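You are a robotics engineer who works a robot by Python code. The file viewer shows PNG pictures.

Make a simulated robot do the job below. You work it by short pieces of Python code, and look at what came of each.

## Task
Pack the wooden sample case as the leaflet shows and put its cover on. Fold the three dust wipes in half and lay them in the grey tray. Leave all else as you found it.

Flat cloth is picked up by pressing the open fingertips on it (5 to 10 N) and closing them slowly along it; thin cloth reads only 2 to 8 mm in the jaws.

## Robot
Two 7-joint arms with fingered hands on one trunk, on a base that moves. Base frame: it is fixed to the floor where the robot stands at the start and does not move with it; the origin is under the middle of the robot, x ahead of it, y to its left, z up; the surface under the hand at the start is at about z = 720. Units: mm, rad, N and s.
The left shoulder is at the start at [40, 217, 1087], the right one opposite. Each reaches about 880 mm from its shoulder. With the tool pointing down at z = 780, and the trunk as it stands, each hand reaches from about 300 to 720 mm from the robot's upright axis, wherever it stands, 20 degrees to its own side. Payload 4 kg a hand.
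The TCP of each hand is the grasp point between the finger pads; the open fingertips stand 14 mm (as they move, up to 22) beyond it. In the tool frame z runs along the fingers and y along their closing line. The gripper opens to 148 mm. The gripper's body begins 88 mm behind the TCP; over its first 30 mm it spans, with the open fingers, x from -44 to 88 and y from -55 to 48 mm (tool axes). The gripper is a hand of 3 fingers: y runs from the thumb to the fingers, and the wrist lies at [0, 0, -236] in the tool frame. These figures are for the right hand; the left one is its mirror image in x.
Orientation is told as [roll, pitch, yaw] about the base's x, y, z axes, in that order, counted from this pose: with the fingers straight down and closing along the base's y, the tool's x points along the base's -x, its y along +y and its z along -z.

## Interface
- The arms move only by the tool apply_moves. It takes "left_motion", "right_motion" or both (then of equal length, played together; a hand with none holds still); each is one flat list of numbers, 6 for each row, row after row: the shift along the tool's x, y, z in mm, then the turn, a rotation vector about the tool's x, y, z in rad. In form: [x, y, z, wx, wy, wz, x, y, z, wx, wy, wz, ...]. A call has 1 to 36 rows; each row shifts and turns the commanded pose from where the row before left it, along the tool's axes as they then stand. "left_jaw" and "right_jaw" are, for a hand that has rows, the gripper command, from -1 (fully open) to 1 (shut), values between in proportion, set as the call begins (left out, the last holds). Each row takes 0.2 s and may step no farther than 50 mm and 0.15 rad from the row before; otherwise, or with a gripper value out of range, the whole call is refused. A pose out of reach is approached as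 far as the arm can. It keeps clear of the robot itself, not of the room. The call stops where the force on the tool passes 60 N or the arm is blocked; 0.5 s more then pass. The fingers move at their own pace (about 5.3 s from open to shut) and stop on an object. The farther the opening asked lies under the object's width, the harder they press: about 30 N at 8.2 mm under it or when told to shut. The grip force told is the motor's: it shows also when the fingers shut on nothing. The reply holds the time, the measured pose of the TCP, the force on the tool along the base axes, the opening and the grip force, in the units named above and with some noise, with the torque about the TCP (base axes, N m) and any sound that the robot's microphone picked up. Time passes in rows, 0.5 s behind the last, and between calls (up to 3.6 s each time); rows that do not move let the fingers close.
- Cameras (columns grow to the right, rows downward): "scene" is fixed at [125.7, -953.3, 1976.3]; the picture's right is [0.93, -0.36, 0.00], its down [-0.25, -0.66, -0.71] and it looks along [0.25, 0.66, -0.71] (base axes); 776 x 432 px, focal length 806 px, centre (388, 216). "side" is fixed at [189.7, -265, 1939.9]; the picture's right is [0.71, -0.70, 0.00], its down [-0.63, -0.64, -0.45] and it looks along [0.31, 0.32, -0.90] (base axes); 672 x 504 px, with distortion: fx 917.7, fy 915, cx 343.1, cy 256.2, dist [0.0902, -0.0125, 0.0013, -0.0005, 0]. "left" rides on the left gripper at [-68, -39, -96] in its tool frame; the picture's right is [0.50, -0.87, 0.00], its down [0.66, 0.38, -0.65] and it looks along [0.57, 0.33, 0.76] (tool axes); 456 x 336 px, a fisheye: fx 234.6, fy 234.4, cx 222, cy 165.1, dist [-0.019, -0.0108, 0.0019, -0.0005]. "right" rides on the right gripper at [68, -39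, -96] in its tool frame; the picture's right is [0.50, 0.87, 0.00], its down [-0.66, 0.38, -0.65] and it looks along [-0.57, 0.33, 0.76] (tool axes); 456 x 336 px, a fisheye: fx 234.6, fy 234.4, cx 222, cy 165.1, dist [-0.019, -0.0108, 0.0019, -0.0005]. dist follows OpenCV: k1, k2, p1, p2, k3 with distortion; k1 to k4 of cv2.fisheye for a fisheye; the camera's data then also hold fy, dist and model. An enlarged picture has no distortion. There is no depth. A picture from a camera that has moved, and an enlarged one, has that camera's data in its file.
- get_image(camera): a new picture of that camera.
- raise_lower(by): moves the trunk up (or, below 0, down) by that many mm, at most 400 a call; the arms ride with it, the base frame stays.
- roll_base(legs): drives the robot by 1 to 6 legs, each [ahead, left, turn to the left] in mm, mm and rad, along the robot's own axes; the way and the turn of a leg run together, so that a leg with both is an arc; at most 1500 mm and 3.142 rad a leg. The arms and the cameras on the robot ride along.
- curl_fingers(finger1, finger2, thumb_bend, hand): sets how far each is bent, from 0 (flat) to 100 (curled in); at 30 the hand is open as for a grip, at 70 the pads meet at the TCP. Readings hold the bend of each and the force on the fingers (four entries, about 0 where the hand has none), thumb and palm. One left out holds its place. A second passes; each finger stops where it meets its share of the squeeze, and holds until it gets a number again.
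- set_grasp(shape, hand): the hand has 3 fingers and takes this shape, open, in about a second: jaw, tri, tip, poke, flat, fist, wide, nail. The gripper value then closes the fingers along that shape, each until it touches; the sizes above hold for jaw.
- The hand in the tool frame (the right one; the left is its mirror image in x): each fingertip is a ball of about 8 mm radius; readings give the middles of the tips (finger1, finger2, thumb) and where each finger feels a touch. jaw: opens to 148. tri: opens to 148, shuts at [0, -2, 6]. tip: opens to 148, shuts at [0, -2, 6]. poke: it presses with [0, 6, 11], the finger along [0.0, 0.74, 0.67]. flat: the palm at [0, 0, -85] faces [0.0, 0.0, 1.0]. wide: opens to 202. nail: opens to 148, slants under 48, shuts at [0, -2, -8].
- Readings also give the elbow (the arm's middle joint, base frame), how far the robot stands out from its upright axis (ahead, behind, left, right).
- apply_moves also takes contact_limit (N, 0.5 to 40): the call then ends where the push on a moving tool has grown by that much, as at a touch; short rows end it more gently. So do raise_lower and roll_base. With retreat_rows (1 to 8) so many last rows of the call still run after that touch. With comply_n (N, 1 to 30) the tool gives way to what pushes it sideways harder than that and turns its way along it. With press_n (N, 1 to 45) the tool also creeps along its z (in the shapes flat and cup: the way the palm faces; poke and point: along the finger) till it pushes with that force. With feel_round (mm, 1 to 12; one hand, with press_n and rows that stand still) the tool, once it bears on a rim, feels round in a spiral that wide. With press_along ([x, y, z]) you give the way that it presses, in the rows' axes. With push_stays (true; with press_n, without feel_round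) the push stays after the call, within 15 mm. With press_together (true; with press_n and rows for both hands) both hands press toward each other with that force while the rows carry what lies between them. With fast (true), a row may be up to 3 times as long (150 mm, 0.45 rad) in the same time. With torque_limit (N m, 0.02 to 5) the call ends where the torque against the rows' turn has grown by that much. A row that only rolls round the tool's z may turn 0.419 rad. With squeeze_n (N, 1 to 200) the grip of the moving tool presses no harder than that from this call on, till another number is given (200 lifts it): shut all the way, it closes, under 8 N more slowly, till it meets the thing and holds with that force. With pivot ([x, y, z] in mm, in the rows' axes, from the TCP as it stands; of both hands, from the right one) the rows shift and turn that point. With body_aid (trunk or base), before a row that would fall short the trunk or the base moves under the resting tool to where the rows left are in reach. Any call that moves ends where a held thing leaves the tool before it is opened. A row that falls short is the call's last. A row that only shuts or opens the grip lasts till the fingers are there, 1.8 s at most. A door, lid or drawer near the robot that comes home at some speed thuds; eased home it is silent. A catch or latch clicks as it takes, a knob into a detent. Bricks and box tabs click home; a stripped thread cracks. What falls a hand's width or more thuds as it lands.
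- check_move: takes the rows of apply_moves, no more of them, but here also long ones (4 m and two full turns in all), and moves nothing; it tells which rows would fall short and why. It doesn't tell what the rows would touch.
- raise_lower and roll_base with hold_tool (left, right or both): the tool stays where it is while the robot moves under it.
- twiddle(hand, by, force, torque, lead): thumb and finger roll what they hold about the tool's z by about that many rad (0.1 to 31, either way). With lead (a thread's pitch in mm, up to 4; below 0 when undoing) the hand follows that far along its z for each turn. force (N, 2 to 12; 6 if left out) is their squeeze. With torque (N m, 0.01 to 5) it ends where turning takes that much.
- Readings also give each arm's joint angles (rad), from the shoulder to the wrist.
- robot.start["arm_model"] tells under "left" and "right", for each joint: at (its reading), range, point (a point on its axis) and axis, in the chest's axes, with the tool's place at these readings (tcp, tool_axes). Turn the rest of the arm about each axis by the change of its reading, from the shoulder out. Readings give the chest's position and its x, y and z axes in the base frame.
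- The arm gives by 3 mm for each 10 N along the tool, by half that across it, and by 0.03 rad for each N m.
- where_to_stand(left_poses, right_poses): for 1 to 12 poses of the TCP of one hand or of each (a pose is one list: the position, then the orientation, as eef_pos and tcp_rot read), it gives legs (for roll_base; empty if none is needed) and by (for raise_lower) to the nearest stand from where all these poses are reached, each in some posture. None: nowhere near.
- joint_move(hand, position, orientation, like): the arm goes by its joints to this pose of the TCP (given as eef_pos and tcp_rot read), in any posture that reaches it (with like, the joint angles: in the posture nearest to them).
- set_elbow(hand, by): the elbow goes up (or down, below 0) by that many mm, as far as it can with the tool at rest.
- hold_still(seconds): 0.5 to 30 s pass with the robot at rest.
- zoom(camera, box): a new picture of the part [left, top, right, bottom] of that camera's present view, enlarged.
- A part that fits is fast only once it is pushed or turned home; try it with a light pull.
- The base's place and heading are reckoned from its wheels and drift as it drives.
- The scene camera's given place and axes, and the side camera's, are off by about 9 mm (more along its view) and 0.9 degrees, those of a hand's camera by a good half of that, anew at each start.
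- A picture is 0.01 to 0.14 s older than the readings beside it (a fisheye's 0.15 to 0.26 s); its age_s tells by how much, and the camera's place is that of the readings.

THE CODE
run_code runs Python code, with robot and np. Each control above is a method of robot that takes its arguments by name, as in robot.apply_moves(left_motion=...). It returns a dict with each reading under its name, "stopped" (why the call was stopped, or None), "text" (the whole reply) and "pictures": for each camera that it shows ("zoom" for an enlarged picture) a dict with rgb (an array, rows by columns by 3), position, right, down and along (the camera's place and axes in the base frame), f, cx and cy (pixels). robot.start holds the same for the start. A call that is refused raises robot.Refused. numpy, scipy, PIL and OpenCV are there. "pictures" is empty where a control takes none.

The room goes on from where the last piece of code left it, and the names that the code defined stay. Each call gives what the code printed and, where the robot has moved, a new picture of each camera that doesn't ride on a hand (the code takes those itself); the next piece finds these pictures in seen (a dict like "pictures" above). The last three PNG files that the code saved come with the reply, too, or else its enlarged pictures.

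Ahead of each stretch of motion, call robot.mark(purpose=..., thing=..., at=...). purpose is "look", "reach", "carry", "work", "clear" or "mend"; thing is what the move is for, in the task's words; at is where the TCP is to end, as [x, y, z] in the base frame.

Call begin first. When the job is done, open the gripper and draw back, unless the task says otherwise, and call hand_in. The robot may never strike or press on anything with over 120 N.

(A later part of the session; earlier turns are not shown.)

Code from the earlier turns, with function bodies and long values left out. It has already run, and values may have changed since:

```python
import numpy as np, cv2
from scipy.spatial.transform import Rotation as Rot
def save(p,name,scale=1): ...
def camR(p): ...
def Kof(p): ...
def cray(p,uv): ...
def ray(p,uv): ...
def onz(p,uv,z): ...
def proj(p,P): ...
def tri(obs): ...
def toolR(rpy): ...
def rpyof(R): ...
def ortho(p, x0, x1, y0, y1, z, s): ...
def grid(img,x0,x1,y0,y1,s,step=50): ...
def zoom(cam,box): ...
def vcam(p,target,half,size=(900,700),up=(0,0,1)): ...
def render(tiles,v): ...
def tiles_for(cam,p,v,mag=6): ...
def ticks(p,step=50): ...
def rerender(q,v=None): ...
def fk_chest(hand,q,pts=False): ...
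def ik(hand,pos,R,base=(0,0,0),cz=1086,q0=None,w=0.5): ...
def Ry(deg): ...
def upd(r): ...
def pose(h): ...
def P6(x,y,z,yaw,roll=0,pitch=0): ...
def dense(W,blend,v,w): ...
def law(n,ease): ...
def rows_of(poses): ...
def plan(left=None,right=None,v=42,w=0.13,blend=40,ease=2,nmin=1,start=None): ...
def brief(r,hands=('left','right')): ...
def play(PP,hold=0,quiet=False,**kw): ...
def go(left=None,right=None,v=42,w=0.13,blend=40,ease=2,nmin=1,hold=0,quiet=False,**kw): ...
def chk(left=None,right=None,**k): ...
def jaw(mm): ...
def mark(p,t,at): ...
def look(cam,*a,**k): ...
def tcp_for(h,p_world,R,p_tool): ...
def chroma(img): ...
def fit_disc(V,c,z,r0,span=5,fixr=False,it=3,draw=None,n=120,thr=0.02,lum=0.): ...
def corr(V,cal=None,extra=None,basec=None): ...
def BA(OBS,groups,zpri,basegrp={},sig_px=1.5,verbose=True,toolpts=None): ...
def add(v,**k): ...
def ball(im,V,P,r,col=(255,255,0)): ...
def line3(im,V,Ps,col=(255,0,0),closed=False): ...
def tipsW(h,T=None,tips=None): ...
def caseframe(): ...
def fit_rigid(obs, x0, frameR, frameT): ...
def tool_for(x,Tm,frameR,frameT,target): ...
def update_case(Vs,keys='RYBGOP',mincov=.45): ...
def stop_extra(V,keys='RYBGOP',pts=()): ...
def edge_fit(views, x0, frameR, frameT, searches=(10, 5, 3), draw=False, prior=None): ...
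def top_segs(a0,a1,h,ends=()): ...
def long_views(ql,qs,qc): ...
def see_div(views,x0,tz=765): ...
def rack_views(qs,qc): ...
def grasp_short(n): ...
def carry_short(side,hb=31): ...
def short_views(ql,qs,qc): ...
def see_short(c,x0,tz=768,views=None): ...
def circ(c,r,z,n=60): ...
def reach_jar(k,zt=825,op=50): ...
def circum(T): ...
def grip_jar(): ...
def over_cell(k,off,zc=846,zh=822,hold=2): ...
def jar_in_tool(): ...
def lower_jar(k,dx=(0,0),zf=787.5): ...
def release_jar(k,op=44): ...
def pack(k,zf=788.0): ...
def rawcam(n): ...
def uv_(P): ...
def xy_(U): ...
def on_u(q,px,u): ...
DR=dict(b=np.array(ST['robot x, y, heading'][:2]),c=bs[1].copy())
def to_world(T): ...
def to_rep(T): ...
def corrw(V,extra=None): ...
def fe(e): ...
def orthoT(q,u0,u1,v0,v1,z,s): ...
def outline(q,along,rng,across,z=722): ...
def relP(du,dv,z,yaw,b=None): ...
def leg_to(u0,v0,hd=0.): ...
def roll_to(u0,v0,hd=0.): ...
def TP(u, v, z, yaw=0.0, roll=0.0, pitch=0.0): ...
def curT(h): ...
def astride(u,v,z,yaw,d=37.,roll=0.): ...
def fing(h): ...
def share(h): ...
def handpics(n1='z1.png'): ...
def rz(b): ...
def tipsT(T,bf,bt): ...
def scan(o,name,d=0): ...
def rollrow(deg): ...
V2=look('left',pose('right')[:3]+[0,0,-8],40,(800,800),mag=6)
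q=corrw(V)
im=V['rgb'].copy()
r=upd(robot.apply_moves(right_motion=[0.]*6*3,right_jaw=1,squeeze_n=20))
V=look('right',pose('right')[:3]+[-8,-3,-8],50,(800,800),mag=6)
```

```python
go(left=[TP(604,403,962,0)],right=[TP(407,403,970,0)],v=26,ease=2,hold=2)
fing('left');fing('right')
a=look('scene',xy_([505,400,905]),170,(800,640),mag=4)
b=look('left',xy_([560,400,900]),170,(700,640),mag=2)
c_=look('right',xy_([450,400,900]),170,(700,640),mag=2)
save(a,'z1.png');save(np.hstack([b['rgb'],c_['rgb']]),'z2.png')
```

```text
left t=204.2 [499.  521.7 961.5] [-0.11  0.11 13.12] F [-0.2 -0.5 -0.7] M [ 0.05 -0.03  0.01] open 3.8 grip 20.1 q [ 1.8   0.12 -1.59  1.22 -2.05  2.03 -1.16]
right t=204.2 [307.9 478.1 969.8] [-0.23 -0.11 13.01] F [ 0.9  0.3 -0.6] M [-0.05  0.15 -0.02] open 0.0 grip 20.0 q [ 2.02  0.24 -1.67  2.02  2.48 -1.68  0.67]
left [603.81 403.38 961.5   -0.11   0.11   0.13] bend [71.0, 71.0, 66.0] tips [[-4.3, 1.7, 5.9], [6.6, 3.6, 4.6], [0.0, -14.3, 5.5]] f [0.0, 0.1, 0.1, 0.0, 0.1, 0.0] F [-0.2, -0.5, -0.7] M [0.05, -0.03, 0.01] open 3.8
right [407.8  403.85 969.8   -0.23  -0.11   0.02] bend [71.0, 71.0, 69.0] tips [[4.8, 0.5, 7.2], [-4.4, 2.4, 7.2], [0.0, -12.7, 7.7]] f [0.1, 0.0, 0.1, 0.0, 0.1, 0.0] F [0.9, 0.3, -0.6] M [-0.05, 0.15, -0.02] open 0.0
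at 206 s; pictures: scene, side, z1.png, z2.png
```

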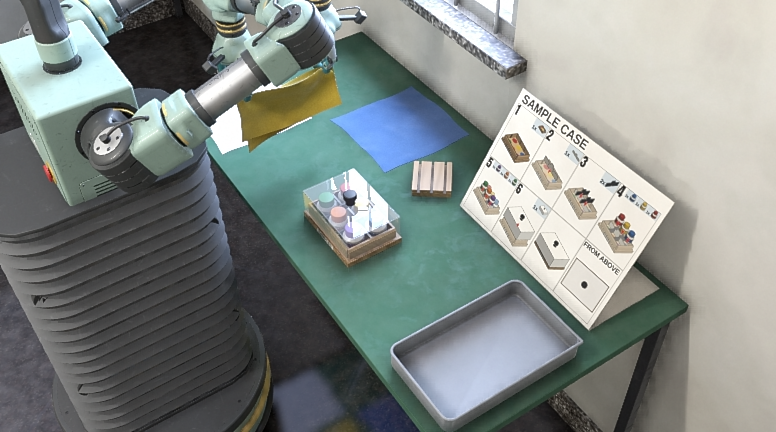

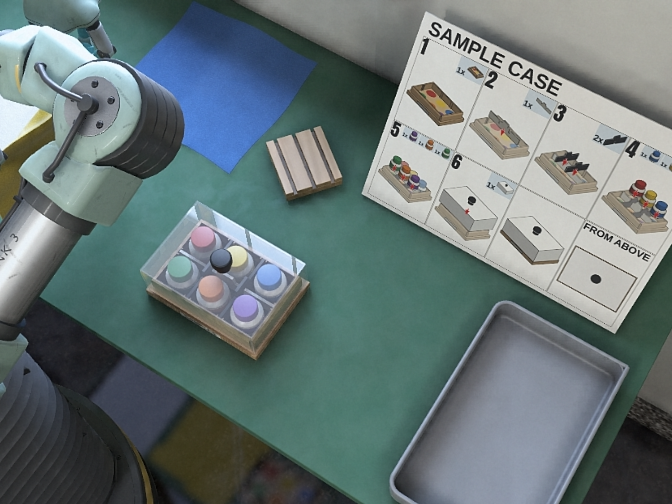

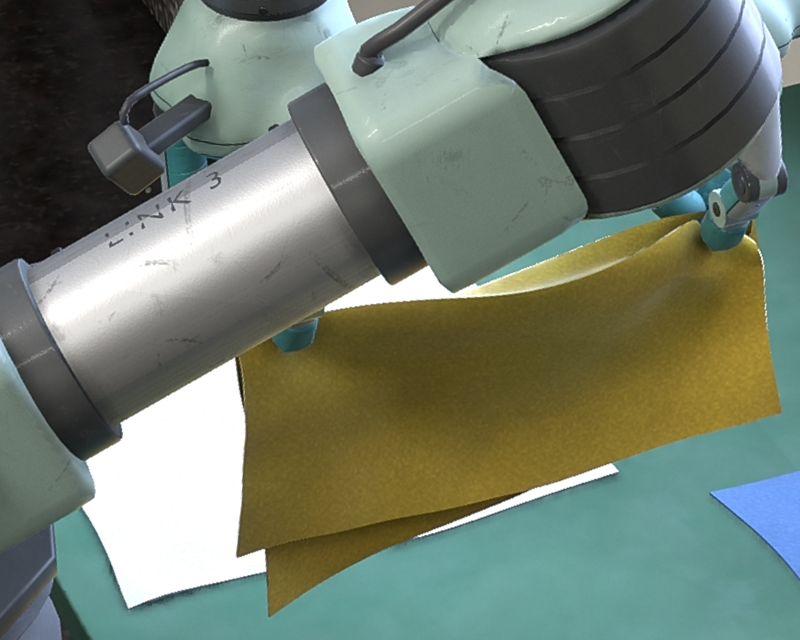

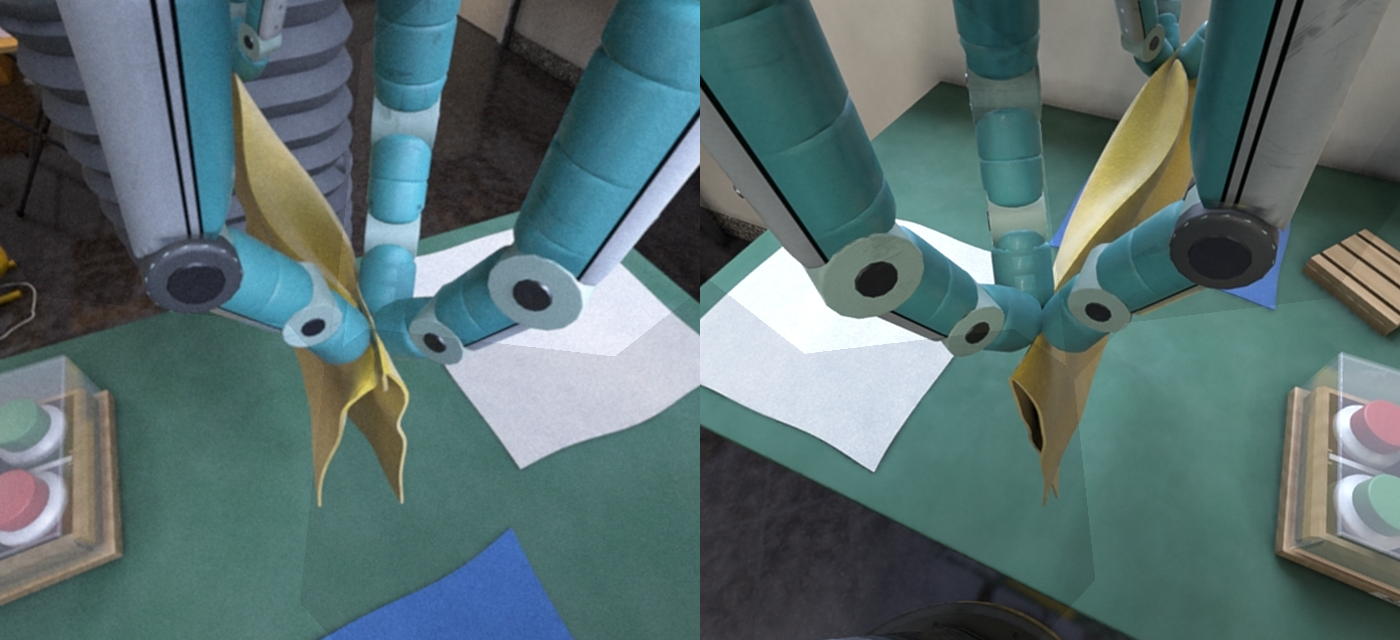

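```python
qa,qb,qc=corrw(a),corrw(b),corrw(c_)
for n,o in dict(NRa=[(qa,(237,555)),(qc,(357,498))],NRb=[(qa,(237,555)),(qc,(345,505))],NLa=[(qa,(269,616)),(qc,(345,505))],NLb=[(qa,(269,616)),(qc,(357,498))],FR=[(qa,(781,412)),(qb,(320,504))]).items():
    X,e=tri(o);print(n,uv_(X),e)
for z in(830,840,850,860): print(z,uv_(onz(qb,(402,503),z)))
c2=look('right',xy_([395,400,860]),50,(700,700),mag=6)
b2=look('left',xy_([615,400,900]),90,(700,700),mag=4)
save(np.hstack([b2['rgb'],c2['rgb']]),'z1.png')
```

```text
NRa [379.29 380.73 860.1 ] [2.97 2.97]
NRb [377.81 384.46 856.87] [0.24 0.24]
NLa [388.39 386.85 817.34] [3.12 3.12]
NLb [390.2  382.5  821.03] [0.14 0.14]
FR [626.26 367.76 867.34] [0.41 0.41]
830 [633.16 408.02 830.  ]
840 [634.96 406.08 840.  ]
850 [636.75 404.13 850.  ]
860 [638.54 402.19 860.  ]
at 206 s; pictures: z1.png
```

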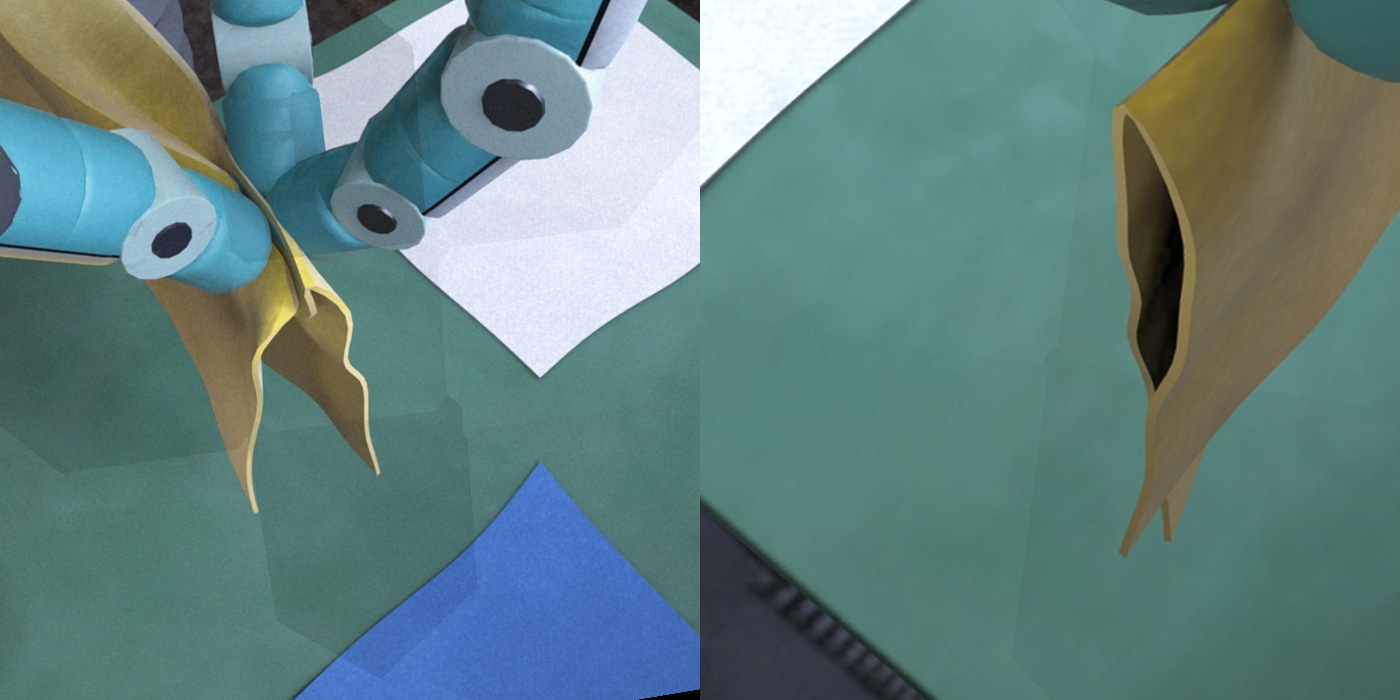

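```python
L=[TP(604,403,982,0)];R=[TP(407,403,992,0)]
chk(left=L,right=R)
mark('carry','yellow dust wipe',TP(431.5,-352,992,0))
go(left=L,right=R,v=15,ease=1)
r=roll_to(72,-352)
print(curT('left'),curT('right'))
a=look('side',xy_([526,-320,800]),260,(900,700),mag=3)
b=look('left',xy_([560,-320,740]),260,(700,640),mag=2)
c_=look('right',xy_([480,-320,740]),260,(700,640),mag=2)
save(a,'z1.png');save(np.hstack([b['rgb'],c_['rgb']]),'z2.png')
```

```text
1 rows every row is in reach
left fingertips at the last pose, as now bent (base frame): [[503.0, 524.0, 976.0], [493.0, 523.0, 977.0], [502.0, 507.0, 976.0]]
right fingertips at the last pose, as now bent (base frame): [[302.0, 477.0, 985.0], [311.0, 480.0, 985.0], [310.0, 464.0, 984.0]]
left t=207.1 [499.1 520.3 981.6] [ 0.29 -0.11 13.12] F [-0.3  0.1 -0.8] M [-0.05 -0.09  0.  ] open 3.8 grip 19.5 q [ 1.84  0.11 -1.6   1.19 -2.03  2.06 -1.19]
right t=207.1 [306.9 475.9 992.1] [ 0.11  0.29 13.01] F [ 0.1  0.5 -0.2] M [-0.07  0.01  0.  ] open 0.0 grip 20.0 q [ 2.06  0.25 -1.66  2.    2.55 -1.7   0.64]
leg [21.168566182391565, -754.9667331153557, -0.007283536344835861]
left t=211.3 [ 674.1 -184.   981.5] [ 0.29 -0.17 11.12] F [ 0.  -0.4 -0.3] M [ 0.02 -0.01  0.02] open 4.0 grip 19.6 q [ 1.84  0.11 -1.6   1.19 -2.03  2.06 -1.19]
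right t=211.3 [ 480.2 -221.4  992. ] [ 0.    0.4  11.12] F [ 0.7 -0.1 -0.5] M [0.03 0.11 0.01] open 0.0 grip 19.5 q [ 2.06  0.25 -1.66  2.    2.55 -1.7   0.64]
base uv [  61.49 -303.3     0.  ] -1.9891068470602211
[ 615.81 -323.62  981.5     0.29   -0.17   -1.87] [ 418.46 -316.48  992.      0.      0.4    -1.87]
at 213 s; pictures: scene, side, z1.png, z2.png
```

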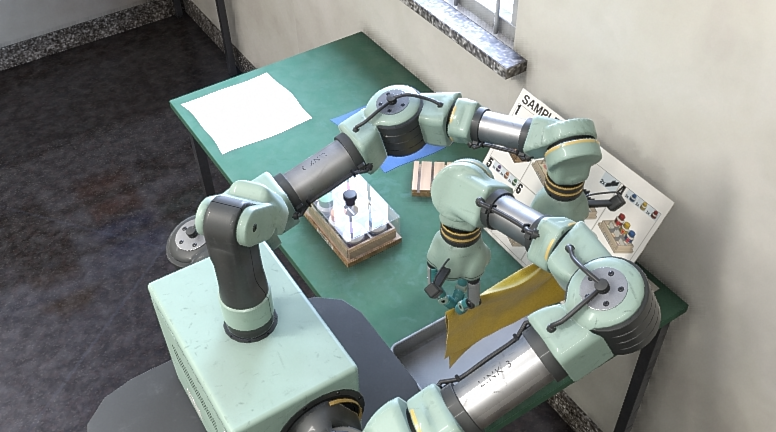

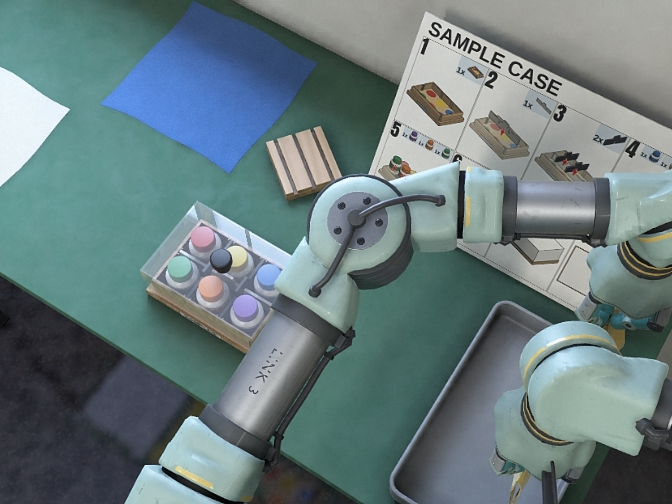

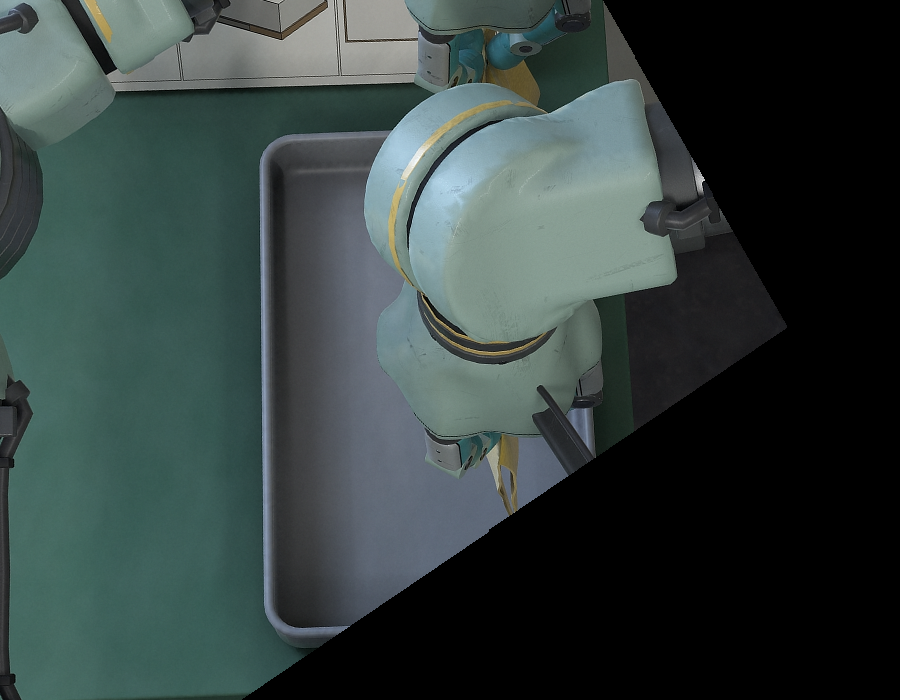

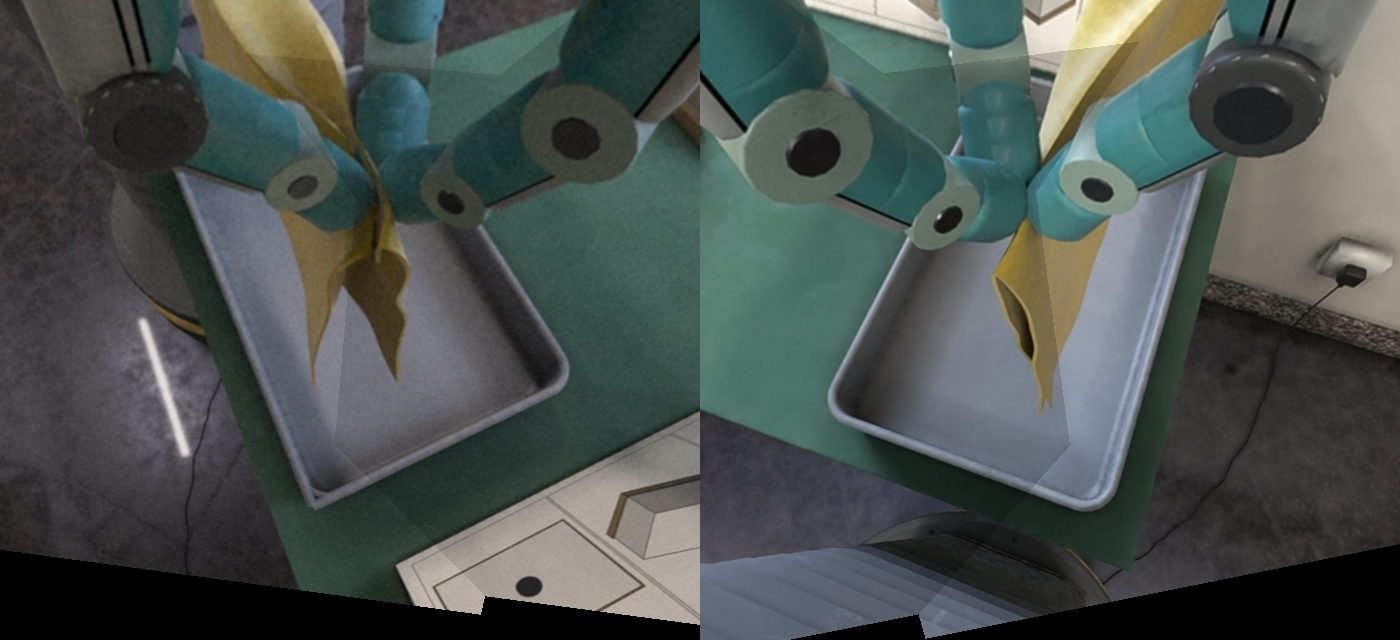

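```python
print(r['text'])
qb,qc=corrw(b),corrw(c_)
A=grid(orthoT(qb,350,760,-440,-160,763,2),350,760,-440,-160,2,20)
B=grid(orthoT(qc,350,760,-440,-160,763,2),350,760,-440,-160,2,20)
a2=look('side',xy_([526,-300,763]),260,(1000,900),mag=3)
C=grid(orthoT(corrw(a2),350,760,-440,-160,763,2),350,760,-440,-160,2,20)
save(np.hstack([A,B,C]),'z1.png')
```

```text
time: 211.3
left_eef_pos: [674.1, -184.0, 981.5]
left_tcp_rot: [0.005, -0.003, 0.194]
left_ft_force: [0.0, -0.4, -0.3]
left_moment: [0.02, -0.01, 0.02]
left_opening: 4.0
left_grasp_force: 19.6
left_shape: jaw
left_bend: [71.0, 71.0, 66.0]
left_finger forces: [0.0, 0.0, 0.1, 0.0, 0.1, 0.0]
left_fingertips: [[-3.3, 2.3, 6.4], [6.6, 3.6, 4.6], [-0.5, -14.0, 5.8]]
left_joint angles: [1.838, 0.11, -1.597, 1.185, -2.03, 2.059, -1.187]
left_elbow: [471.0, 7.0, 1185.0]
right_eef_pos: [480.2, -221.4, 992.0]
right_tcp_rot: [0.0, 0.007, 0.194]
right_ft_force: [0.7, -0.1, -0.5]
right_moment: [0.03, 0.11, 0.01]
right_opening: 0.0
right_grasp_force: 19.5
right_shape: jaw
right_bend: [71.0, 71.0, 69.0]
right_finger forces: [0.1, 0.1, 0.0, 0.0, 0.1, 0.1]
right_fingertips: [[4.8, 0.5, 7.2], [-4.4, 2.4, 7.2], [0.0, -12.7, 7.7]]
right_joint angles: [2.065, 0.251, -1.655, 1.997, 2.548, -1.702, 0.642]
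right_elbow: [537.0, -495.0, 1259.0]
trunk travel left (down, up): [-260.0, 246.0]
robot x, y, heading: [129.4, -288.8, 0.192]
stands out: [650.0, 280.0, 300.0, 340.0]
chest position: [134.8, -291.0, 1088.9]
chest axes: [[0.9803, 0.1976, -0.0049], [-0.1976, 0.9803, -0.001], [0.0046, 0.0019, 1.0]]
at 213 s; pictures: z1.png
```

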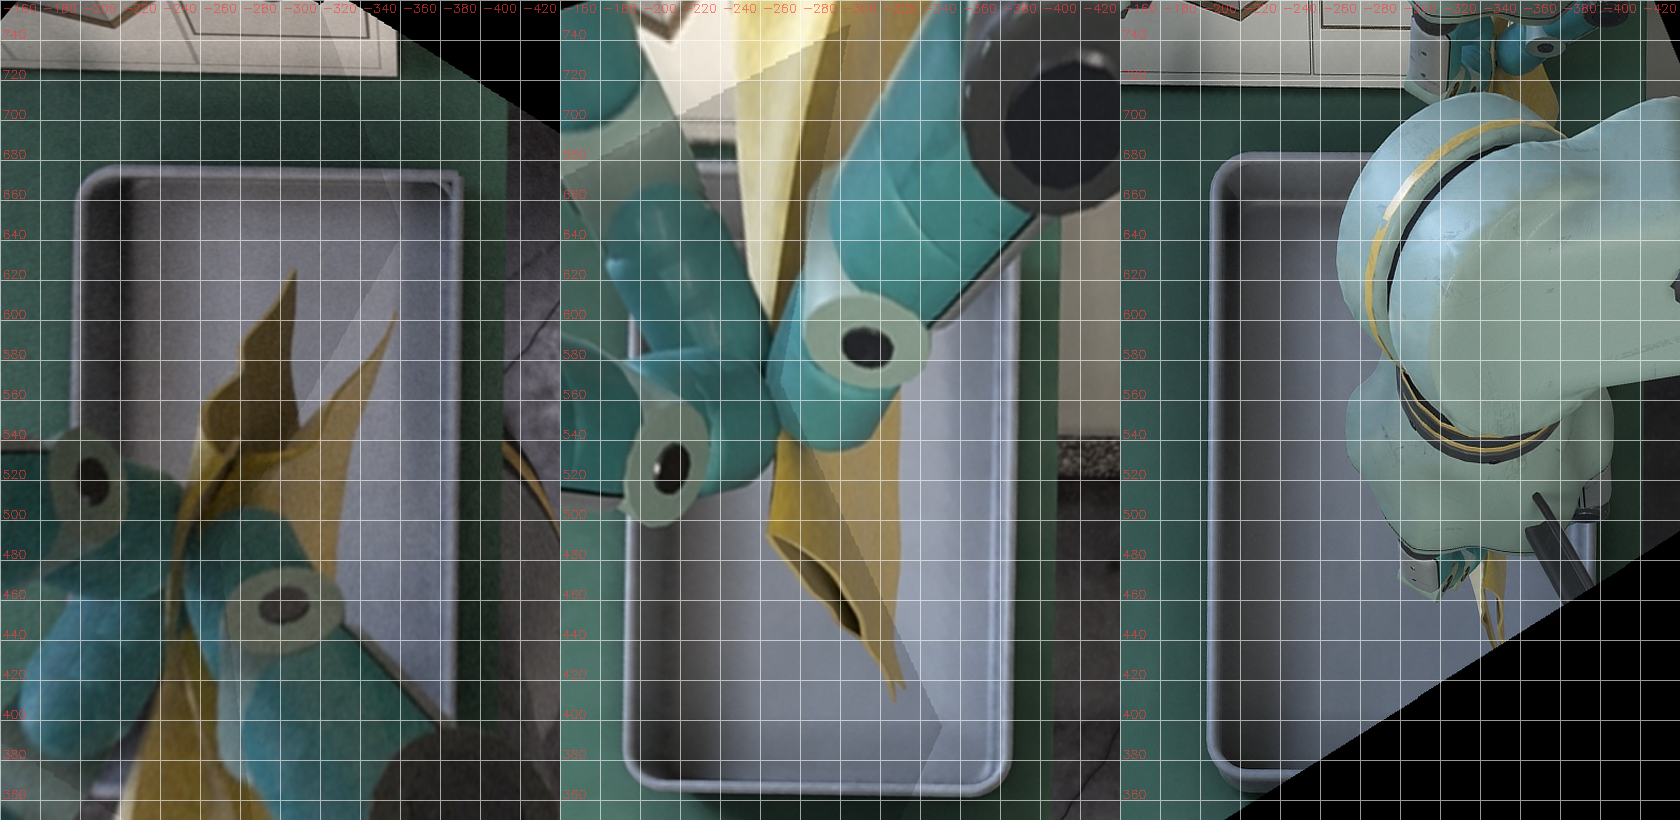

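```python
def fixDR(pairs):
    # pairs: (seen uv, true uv) ; rigid correction composed into DR
    S=np.array([xy_([*p[0],0])[:2] for p in pairs]);Tt=np.array([xy_([*p[1],0])[:2] for p in pairs])
    s0,t0=S.mean(0),Tt.mean(0);A=S-s0;B=Tt-t0
    th=np.arctan2((A[:,0]*B[:,1]-A[:,1]*B[:,0]).sum(),(A*B).sum()) if len(pairs)>1 else 0.
    E=Rot.from_euler('z',th).as_matrix()[:2,:2]
    bw=DR['b']+DR['c'][:2];nb=t0+E@(bw-s0)
    DR['c']=np.r_[nb-DR['b'],DR['c'][2]+th];print('dtheta',np.degrees(th),'res',np.round(Tt-(t0+A@E.T),1).tolist(),DR)
fixDR([((678,-197.7),(684,-204.5)),((675,-391.5),(683.5,-399.5)),((365,-191),(370,-203.5)),((361.3,-385),(369.5,-398.5))])
def trayviews(b,c_,z=763,n='z1.png'):
    qb,qc=corrw(b),corrw(c_);out=[]
    for q in(qb,qc):
        im=orthoT(q,350,700,-420,-180,z,2.6);im=grid(im,350,700,-420,-180,2.6,20)
        if z==763: cv2.rectangle(im,(int((-180+204)*2.6),int((700-684)*2.6)),(int((-180+399)*2.6),int((700-370)*2.6)),(255,0,0),1)
        out.append(im)
    save(np.hstack(out),n)
trayviews(b,c_);print(curT('left'),curT('right'))
```

```text
dtheta 0.973837096879588 res [[0.5, 0.9], [0.0, -0.5], [-0.3, 0.3], [-0.2, -0.7]] {'b': array([ 129.4, -288.8]), 'c': array([11.04, -8.22,  0.02])}
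[ 623.27 -332.19  981.5     0.29   -0.17   -0.9 ] [ 425.83 -328.4   992.      0.      0.4    -0.9 ]
at 213 s; pictures: z1.png
```

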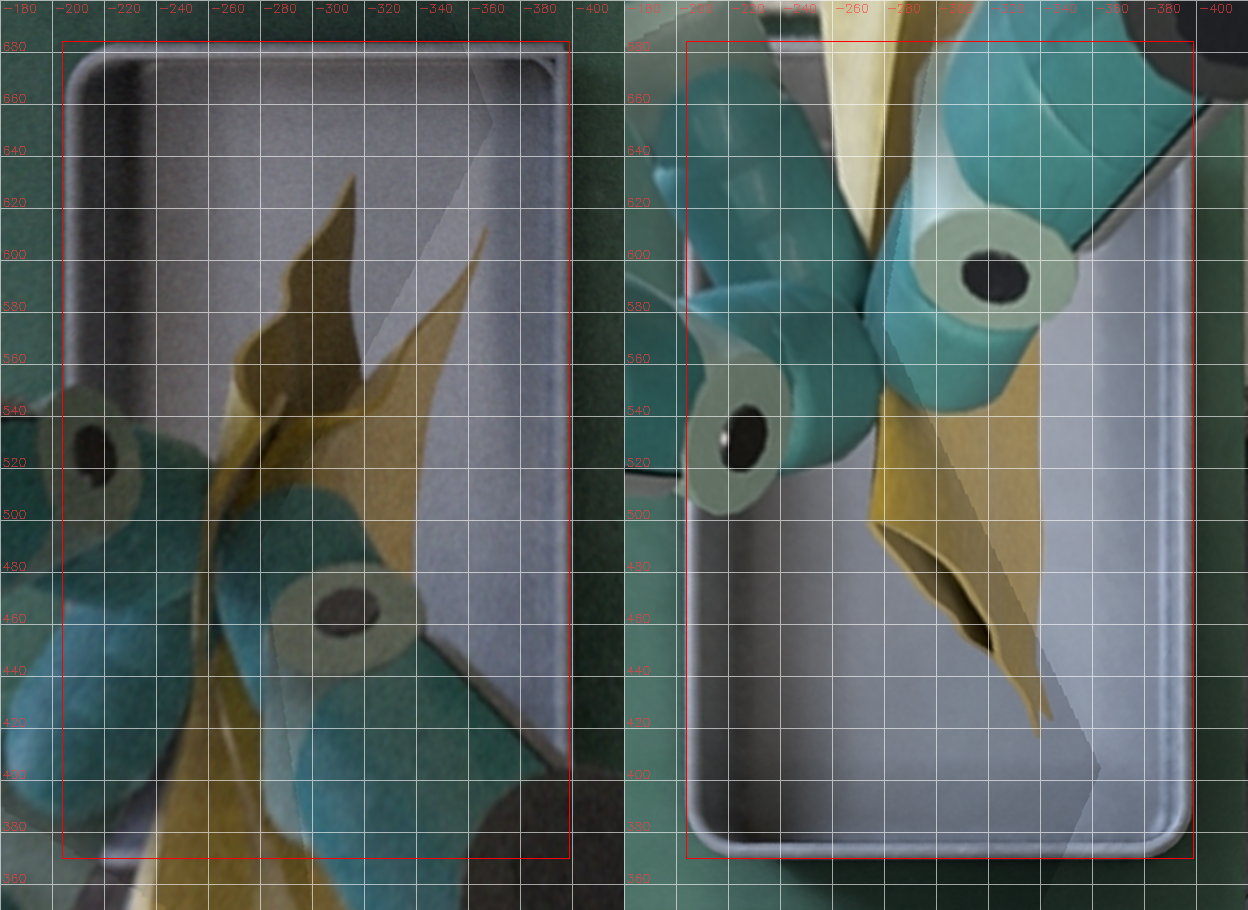

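```python
q=corr(c_);T=c_['tool'];Rt=toolR(T[3:])
def onplane(q,uv,n,d):
    o=Rt.T@(np.array(q['position'])-T[:3]);dr=Rt.T@ray(q,uv)[0];t=(d-o@n)/(dr@n);return o+t*dr
e1=np.array([.866,.5,0]);n1=np.array([.5,-.866,0])
for w in(8.5,10):
    for nm,uv in(('f dist',(248,220)),('f dist low',(225,250)),('f mid',(115,152)),('f mid out',(45,160))):
        P=onplane(q,uv,n1,w);print(w,nm,'r %.1f z %.1f'%(P@e1,P[2]))
    for nm,uv in(('t dist',(395,190)),('t dist low',(425,212)),('t mid',(560,108)),('t mid out',(628,125))):
        P=onplane(q,uv,np.array([1.,0,0]),w);print(w,nm,'r %.1f z %.1f'%(-P[1],P[2]))
L=[TP(623,-364,872,0),TP(623,-300,812,0),TP(623,-234,760,0)];R=[TP(426,-364,878,0),TP(426,-300,816,0),TP(426,-234,762,0)]
chk(left=L,right=R,v=20,blend=15)
save(c_,'z1.png')
```

```text
8.5 f dist r 18.2 z -5.1
8.5 f dist low r 25.1 z -0.5
8.5 f mid r 33.7 z -37.0
8.5 f mid out r 41.6 z -41.4
8.5 t dist r 25.2 z -13.2
8.5 t dist low r 31.8 z -9.2
8.5 t mid r 45.9 z -41.0
8.5 t mid out r 54.9 z -41.2
10 f dist r 18.8 z -7.4
10 f dist low r 25.5 z -3.0
10 f mid r 33.8 z -38.5
10 f mid out r 41.5 z -42.8
10 t dist r 25.5 z -15.2
10 t dist low r 32.0 z -11.4
10 t mid r 45.7 z -42.3
10 t mid out r 54.4 z -42.5
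17 rows every row is in reach
left fingertips at the last pose, as now bent (base frame): [[656.0, -86.0, 754.0], [647.0, -87.0, 755.0], [657.0, -102.0, 755.0]]
right fingertips at the last pose, as now bent (base frame): [[456.0, -130.0, 755.0], [466.0, -127.0, 755.0], [464.0, -142.0, 754.0]]
at 213 s; pictures: scene, side, z1.png
```

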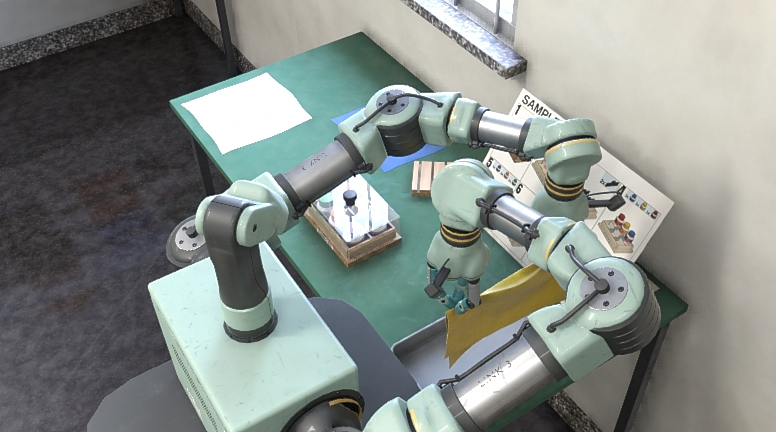

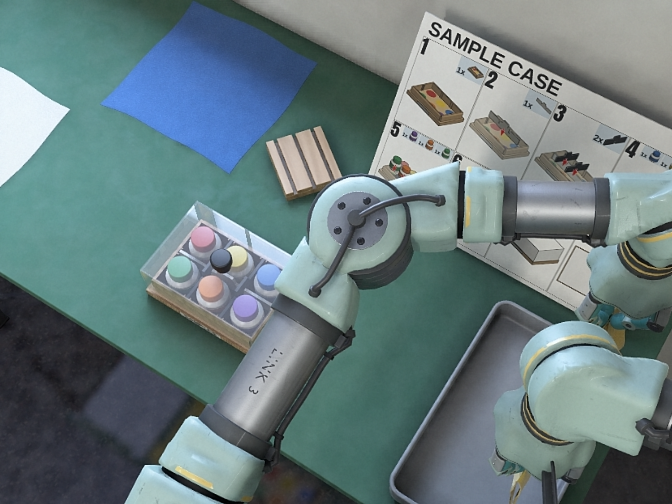

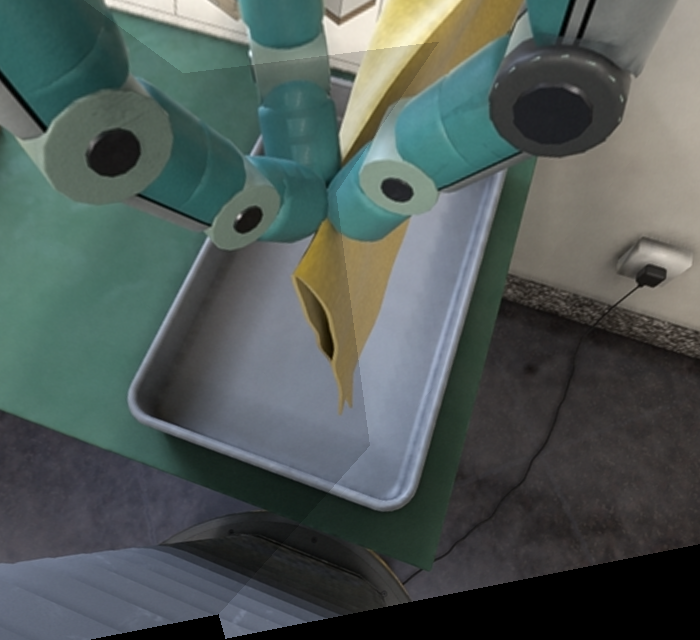

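```python
mark('carry','yellow dust wipe',TP(426,-236,756,0))
L=[TP(623,-364,872,0),TP(623,-295,808,0)];R=[TP(426,-364,878,0),TP(426,-295,812,0)]
go(left=L,right=R,v=20,blend=15,hold=1)
def pics(n='z1.png',v=-310,z=740,half=150):
    global b,c_
    b=look('left',xy_([610,v,z]),half,(760,640),mag=2.5)
    c_=look('right',xy_([440,v,z]),half,(760,640),mag=2.5)
    save(np.hstack([b['rgb'],c_['rgb']]),n)
pics()
```

```text
left t=216.2 [ 666.2 -148.3  807.9] [-0.11  0.   12.09] F [-0.3 -0.3  0.1] M [ 0.03 -0.06 -0.01] open 4.0 grip 20.4 q [ 1.53  0.23 -1.65  1.35 -2.15  1.78 -0.99]
right t=216.2 [ 473.6 -189.2  812.1] [ 0.23 -0.17 11.97] F [ 0.4 -0.1  0.3] M [0.02 0.08 0.01] open 0.0 grip 20.1 q [ 1.68  0.12 -1.81  2.02  2.02 -1.57  0.76]
at 216 s; pictures: scene, side, z1.png
```

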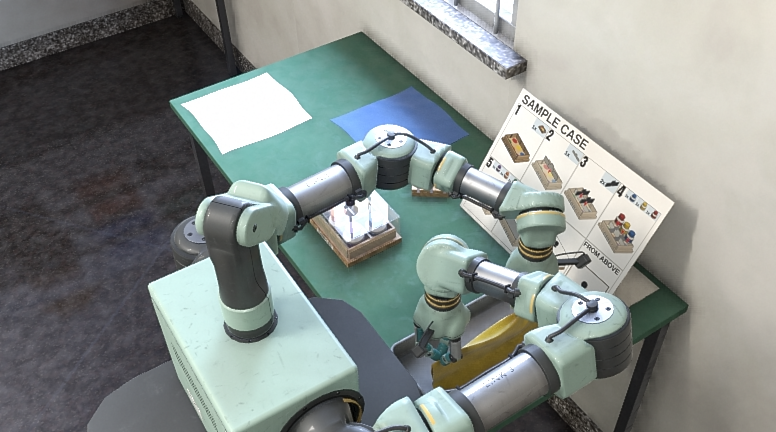

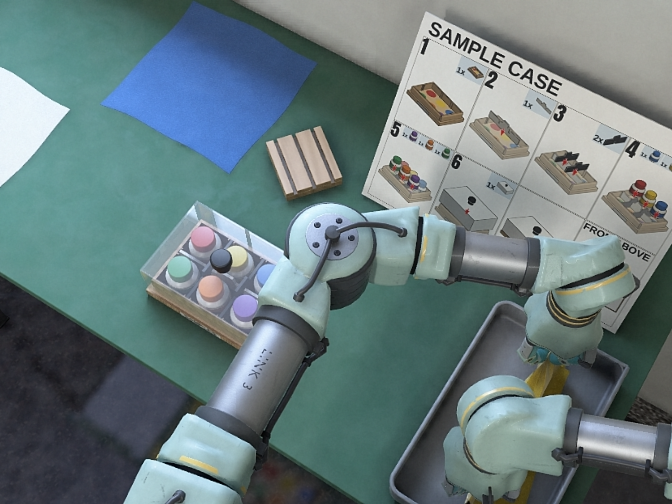

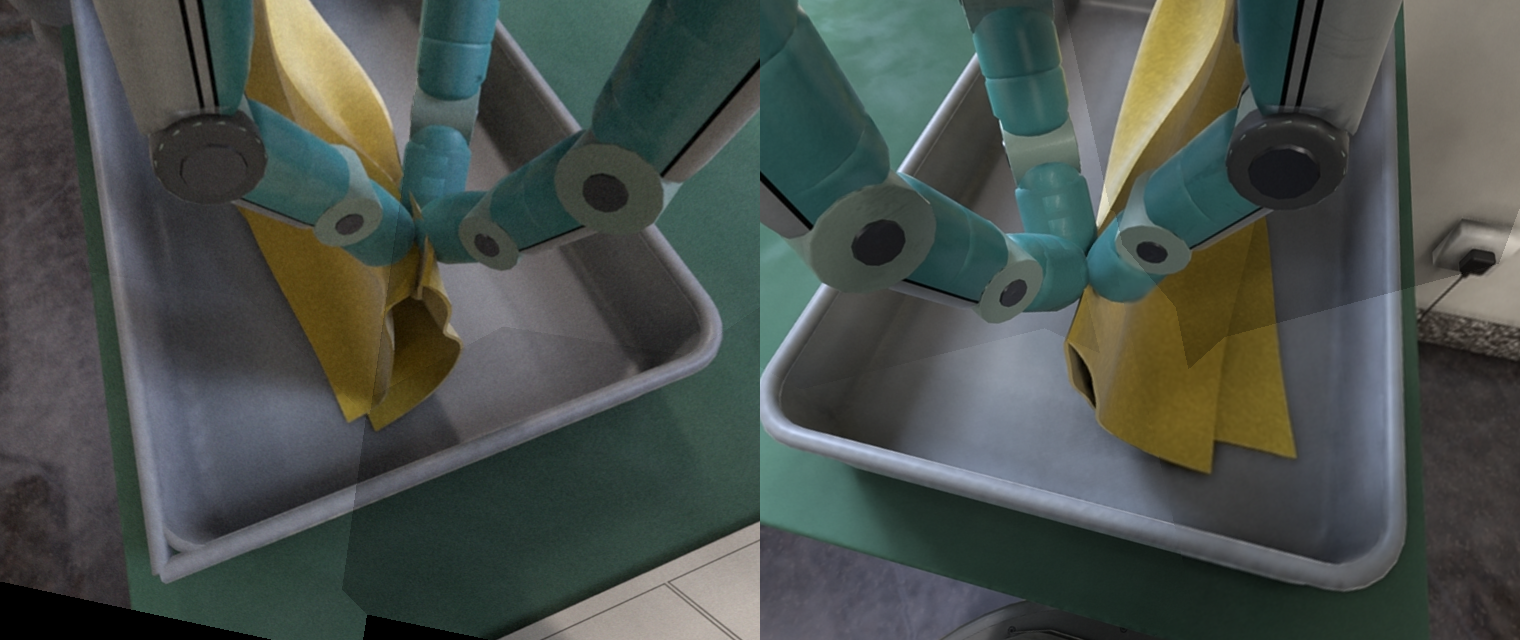

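```python
print([np.round(uv_(onz(corrw(V),p,726)),1) for V,p in((b,(346,420)),(b,(373,429)),(c_,(451,473)),(c_,(536,458)))])
go(left=[TP(623,-237,752,0)],right=[TP(426,-237,754,0)],v=16,hold=1)
pics(v=-280)
```

```text
[array([ 650.7, -335.1,  726. ]), array([ 657.6, -326.5,  726. ]), array([ 400.4, -348.9,  726. ]), array([ 413. , -378.1,  726. ])]
left t=218.9 [653.6 -90.3 751.9] [-0.11  0.   12.09] F [-0.2 -0.3  0.2] M [ 0.03 -0.05  0.02] open 4.0 grip 19.9 q [ 1.42  0.36 -1.65  1.41 -2.21  1.7  -1.02]
right t=218.9 [ 461.1 -131.7  753.6] [-0.11  0.11 12.03] F [0.1 0.  0.1] M [0.   0.03 0.01] open 0.0 grip 20.2 q [ 1.54 -0.04 -1.87  1.81  1.92 -1.54  0.74]
at 221 s; pictures: scene, side, z1.png
```

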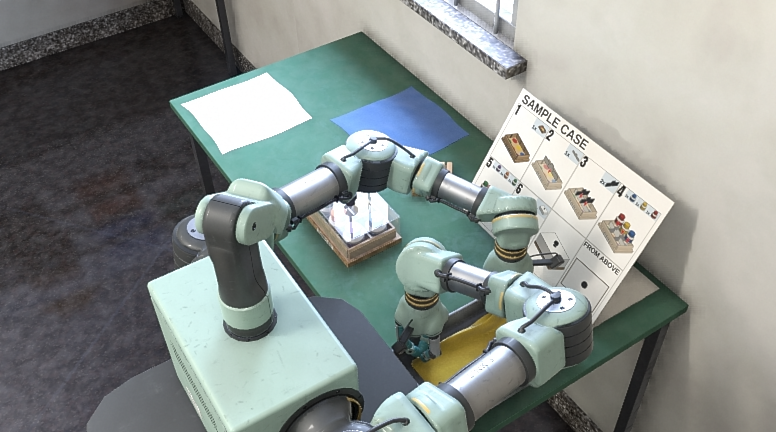

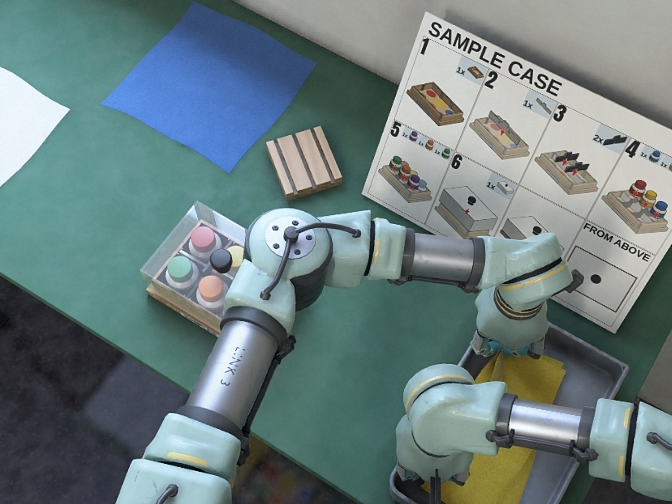

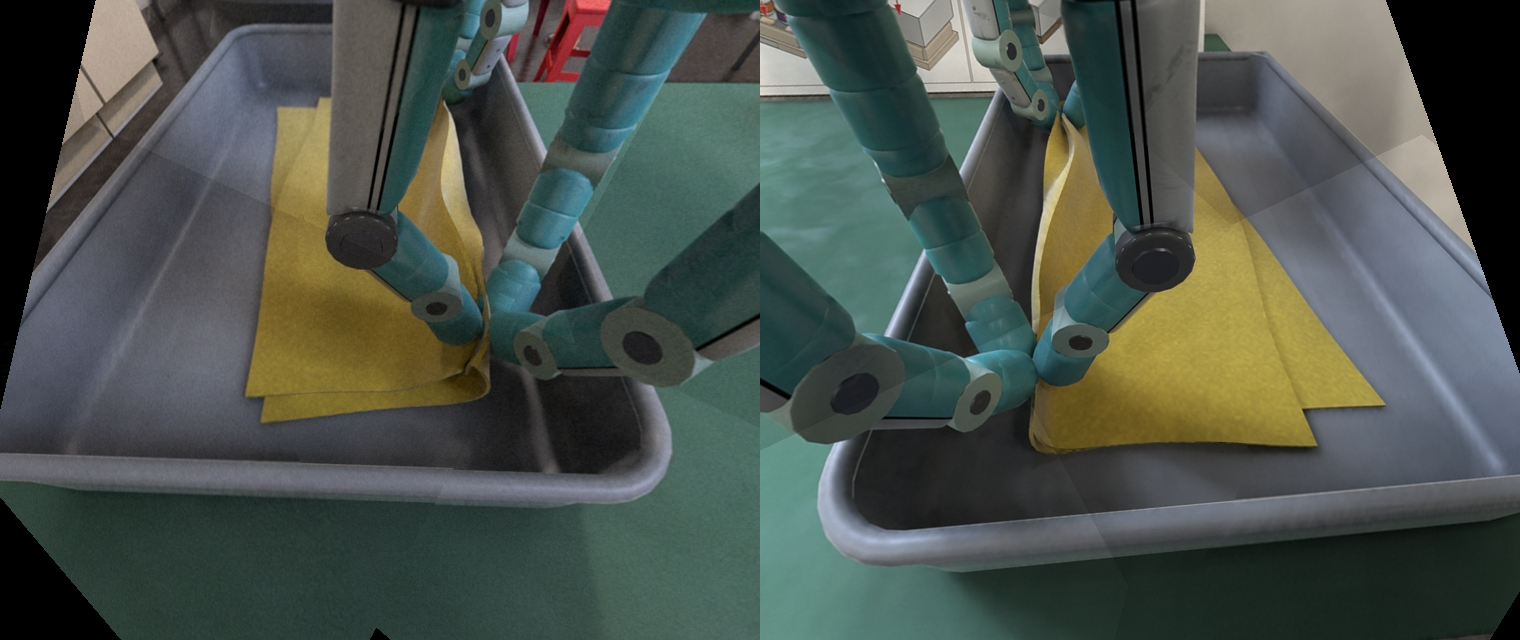

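```python
print([np.round(uv_(onz(corrw(V),p,726)),1) for V,p in((b,(246,397)),(b,(262,422)),(c_,(556,446)),(c_,(625,405)))])
mark('work','yellow dust wipe',TP(428,-296,741,0))
r=upd(robot.curl_fingers(finger1=68,finger2=68,thumb_bend=60,hand='right'))
go(right=[TP(426,-242,766,0),TP(428,-285,762,0),TP(428,-296,746,0)],v=16,blend=15)
r=upd(robot.apply_moves(right_motion=[0.]*6*5,press_n=4));fing('right');share('right')
pics(v=-290)
```

```text
[array([ 647.9, -330.8,  726. ]), array([ 657.4, -322.3,  726. ]), array([ 398. , -336.1,  726. ]), array([ 410.6, -367.3,  726. ])]
right t=223.4 [ 475.8 -189.9  746.2] [ 0.    0.11 12.03] F [0.  0.8 0.2] M [-0.14  0.    0.02] open 17.8 grip 0.0 q [ 1.52  0.12 -1.89  1.96  1.85 -1.54  0.74]
right [ 428.32 -297.03  741.      0.      0.11    0.02] bend [68.0, 68.0, 60.0] tips [[10.7, 5.6, 4.8], [-10.1, 6.0, 4.9], [0.2, -26.5, 5.9]] f [0.0, 0.0, 0.0, 0.0, 0.0, 0.0] F [0.0, 1.1, 3.6] M [-0.21, 0.05, 0.01] open 17.6
right Fz 3.6 thumb 7.1 Fy 1.1 z 741.0 tips [[10.7, 5.6, 4.8], [-10.1, 6.0, 4.9], [0.2, -26.5, 5.9]]
at 225 s; pictures: scene, side, z1.png
```

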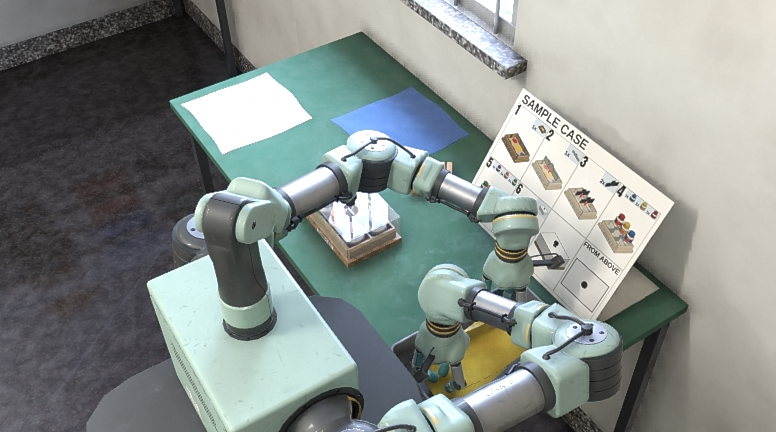

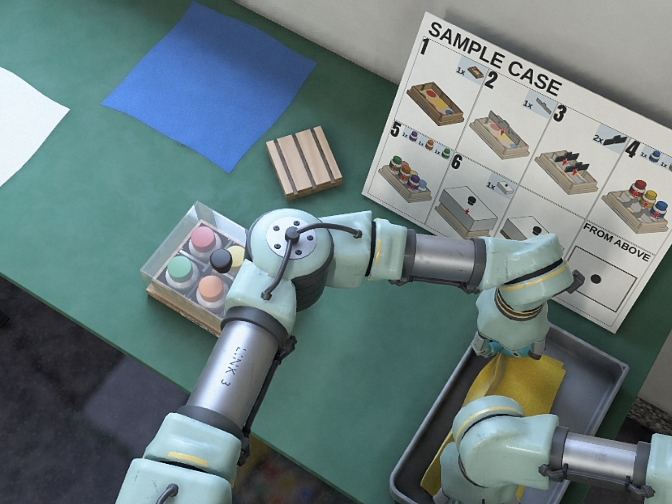

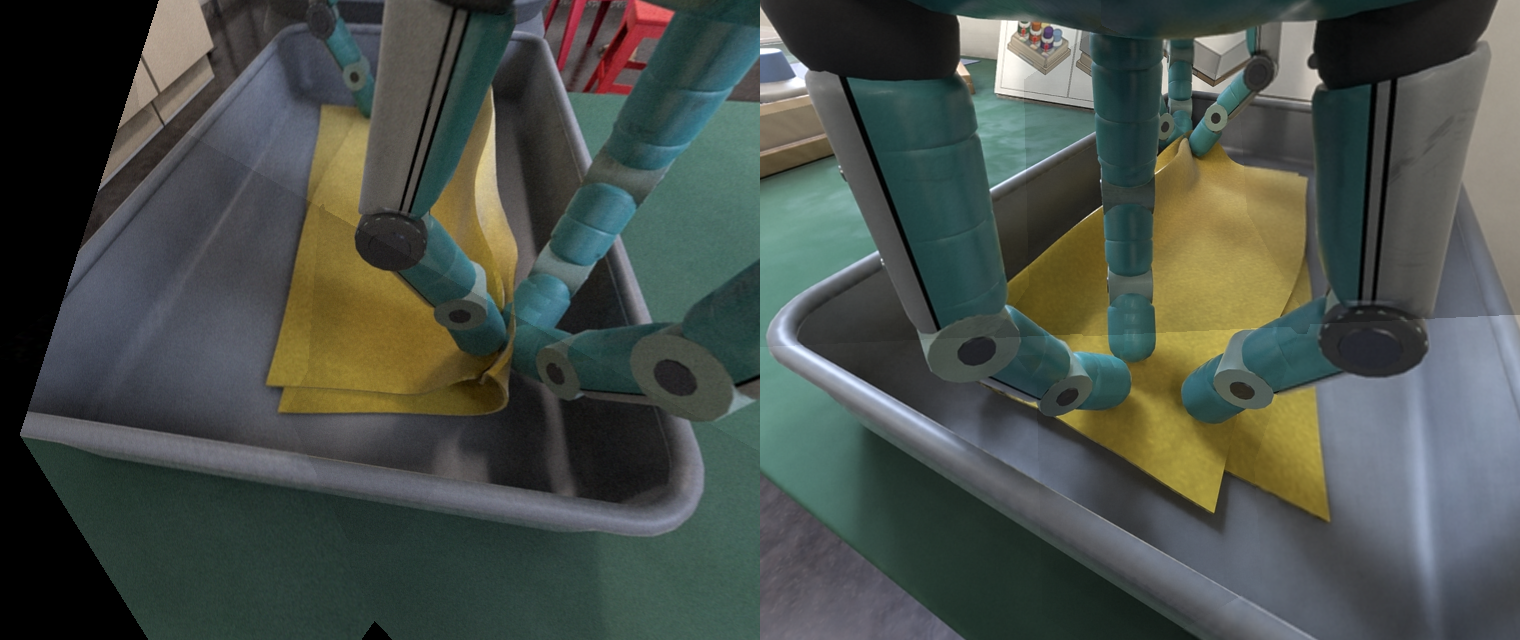

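```python
def ort(V,u0=380,u1=520,v0=-400,v1=-205,z=726,s=4): return grid(orthoT(corrw(V),u0,u1,v0,v1,z,s),u0,u1,v0,v1,s,20)
A0=ort(c_)
c=curT('right')
go(right=[TP(c[0]+4,c[1]-13.5,c[2],3.5)],v=5,ease=1,hold=1,press_n=4);share('right')
pics(v=-310)
save(np.hstack([A0,ort(c_)]),'z2.png')
```

```text
right t=226.0 [ 482.5 -201.9  740.9] [-0.11  0.11 15.53] F [-0.2  1.1  3. ] M [-0.07  0.04  0.  ] open 17.5 grip 0.1 q [ 1.51  0.15 -1.89  1.96  1.83 -1.54  0.66]
right Fz 3.0 thumb 2.7 Fy 1.1 z 740.9 tips [[10.7, 5.6, 4.8], [-9.5, 6.3, 5.9], [0.2, -26.5, 5.9]]
at 226 s; pictures: scene, side, z1.png, z2.png
```

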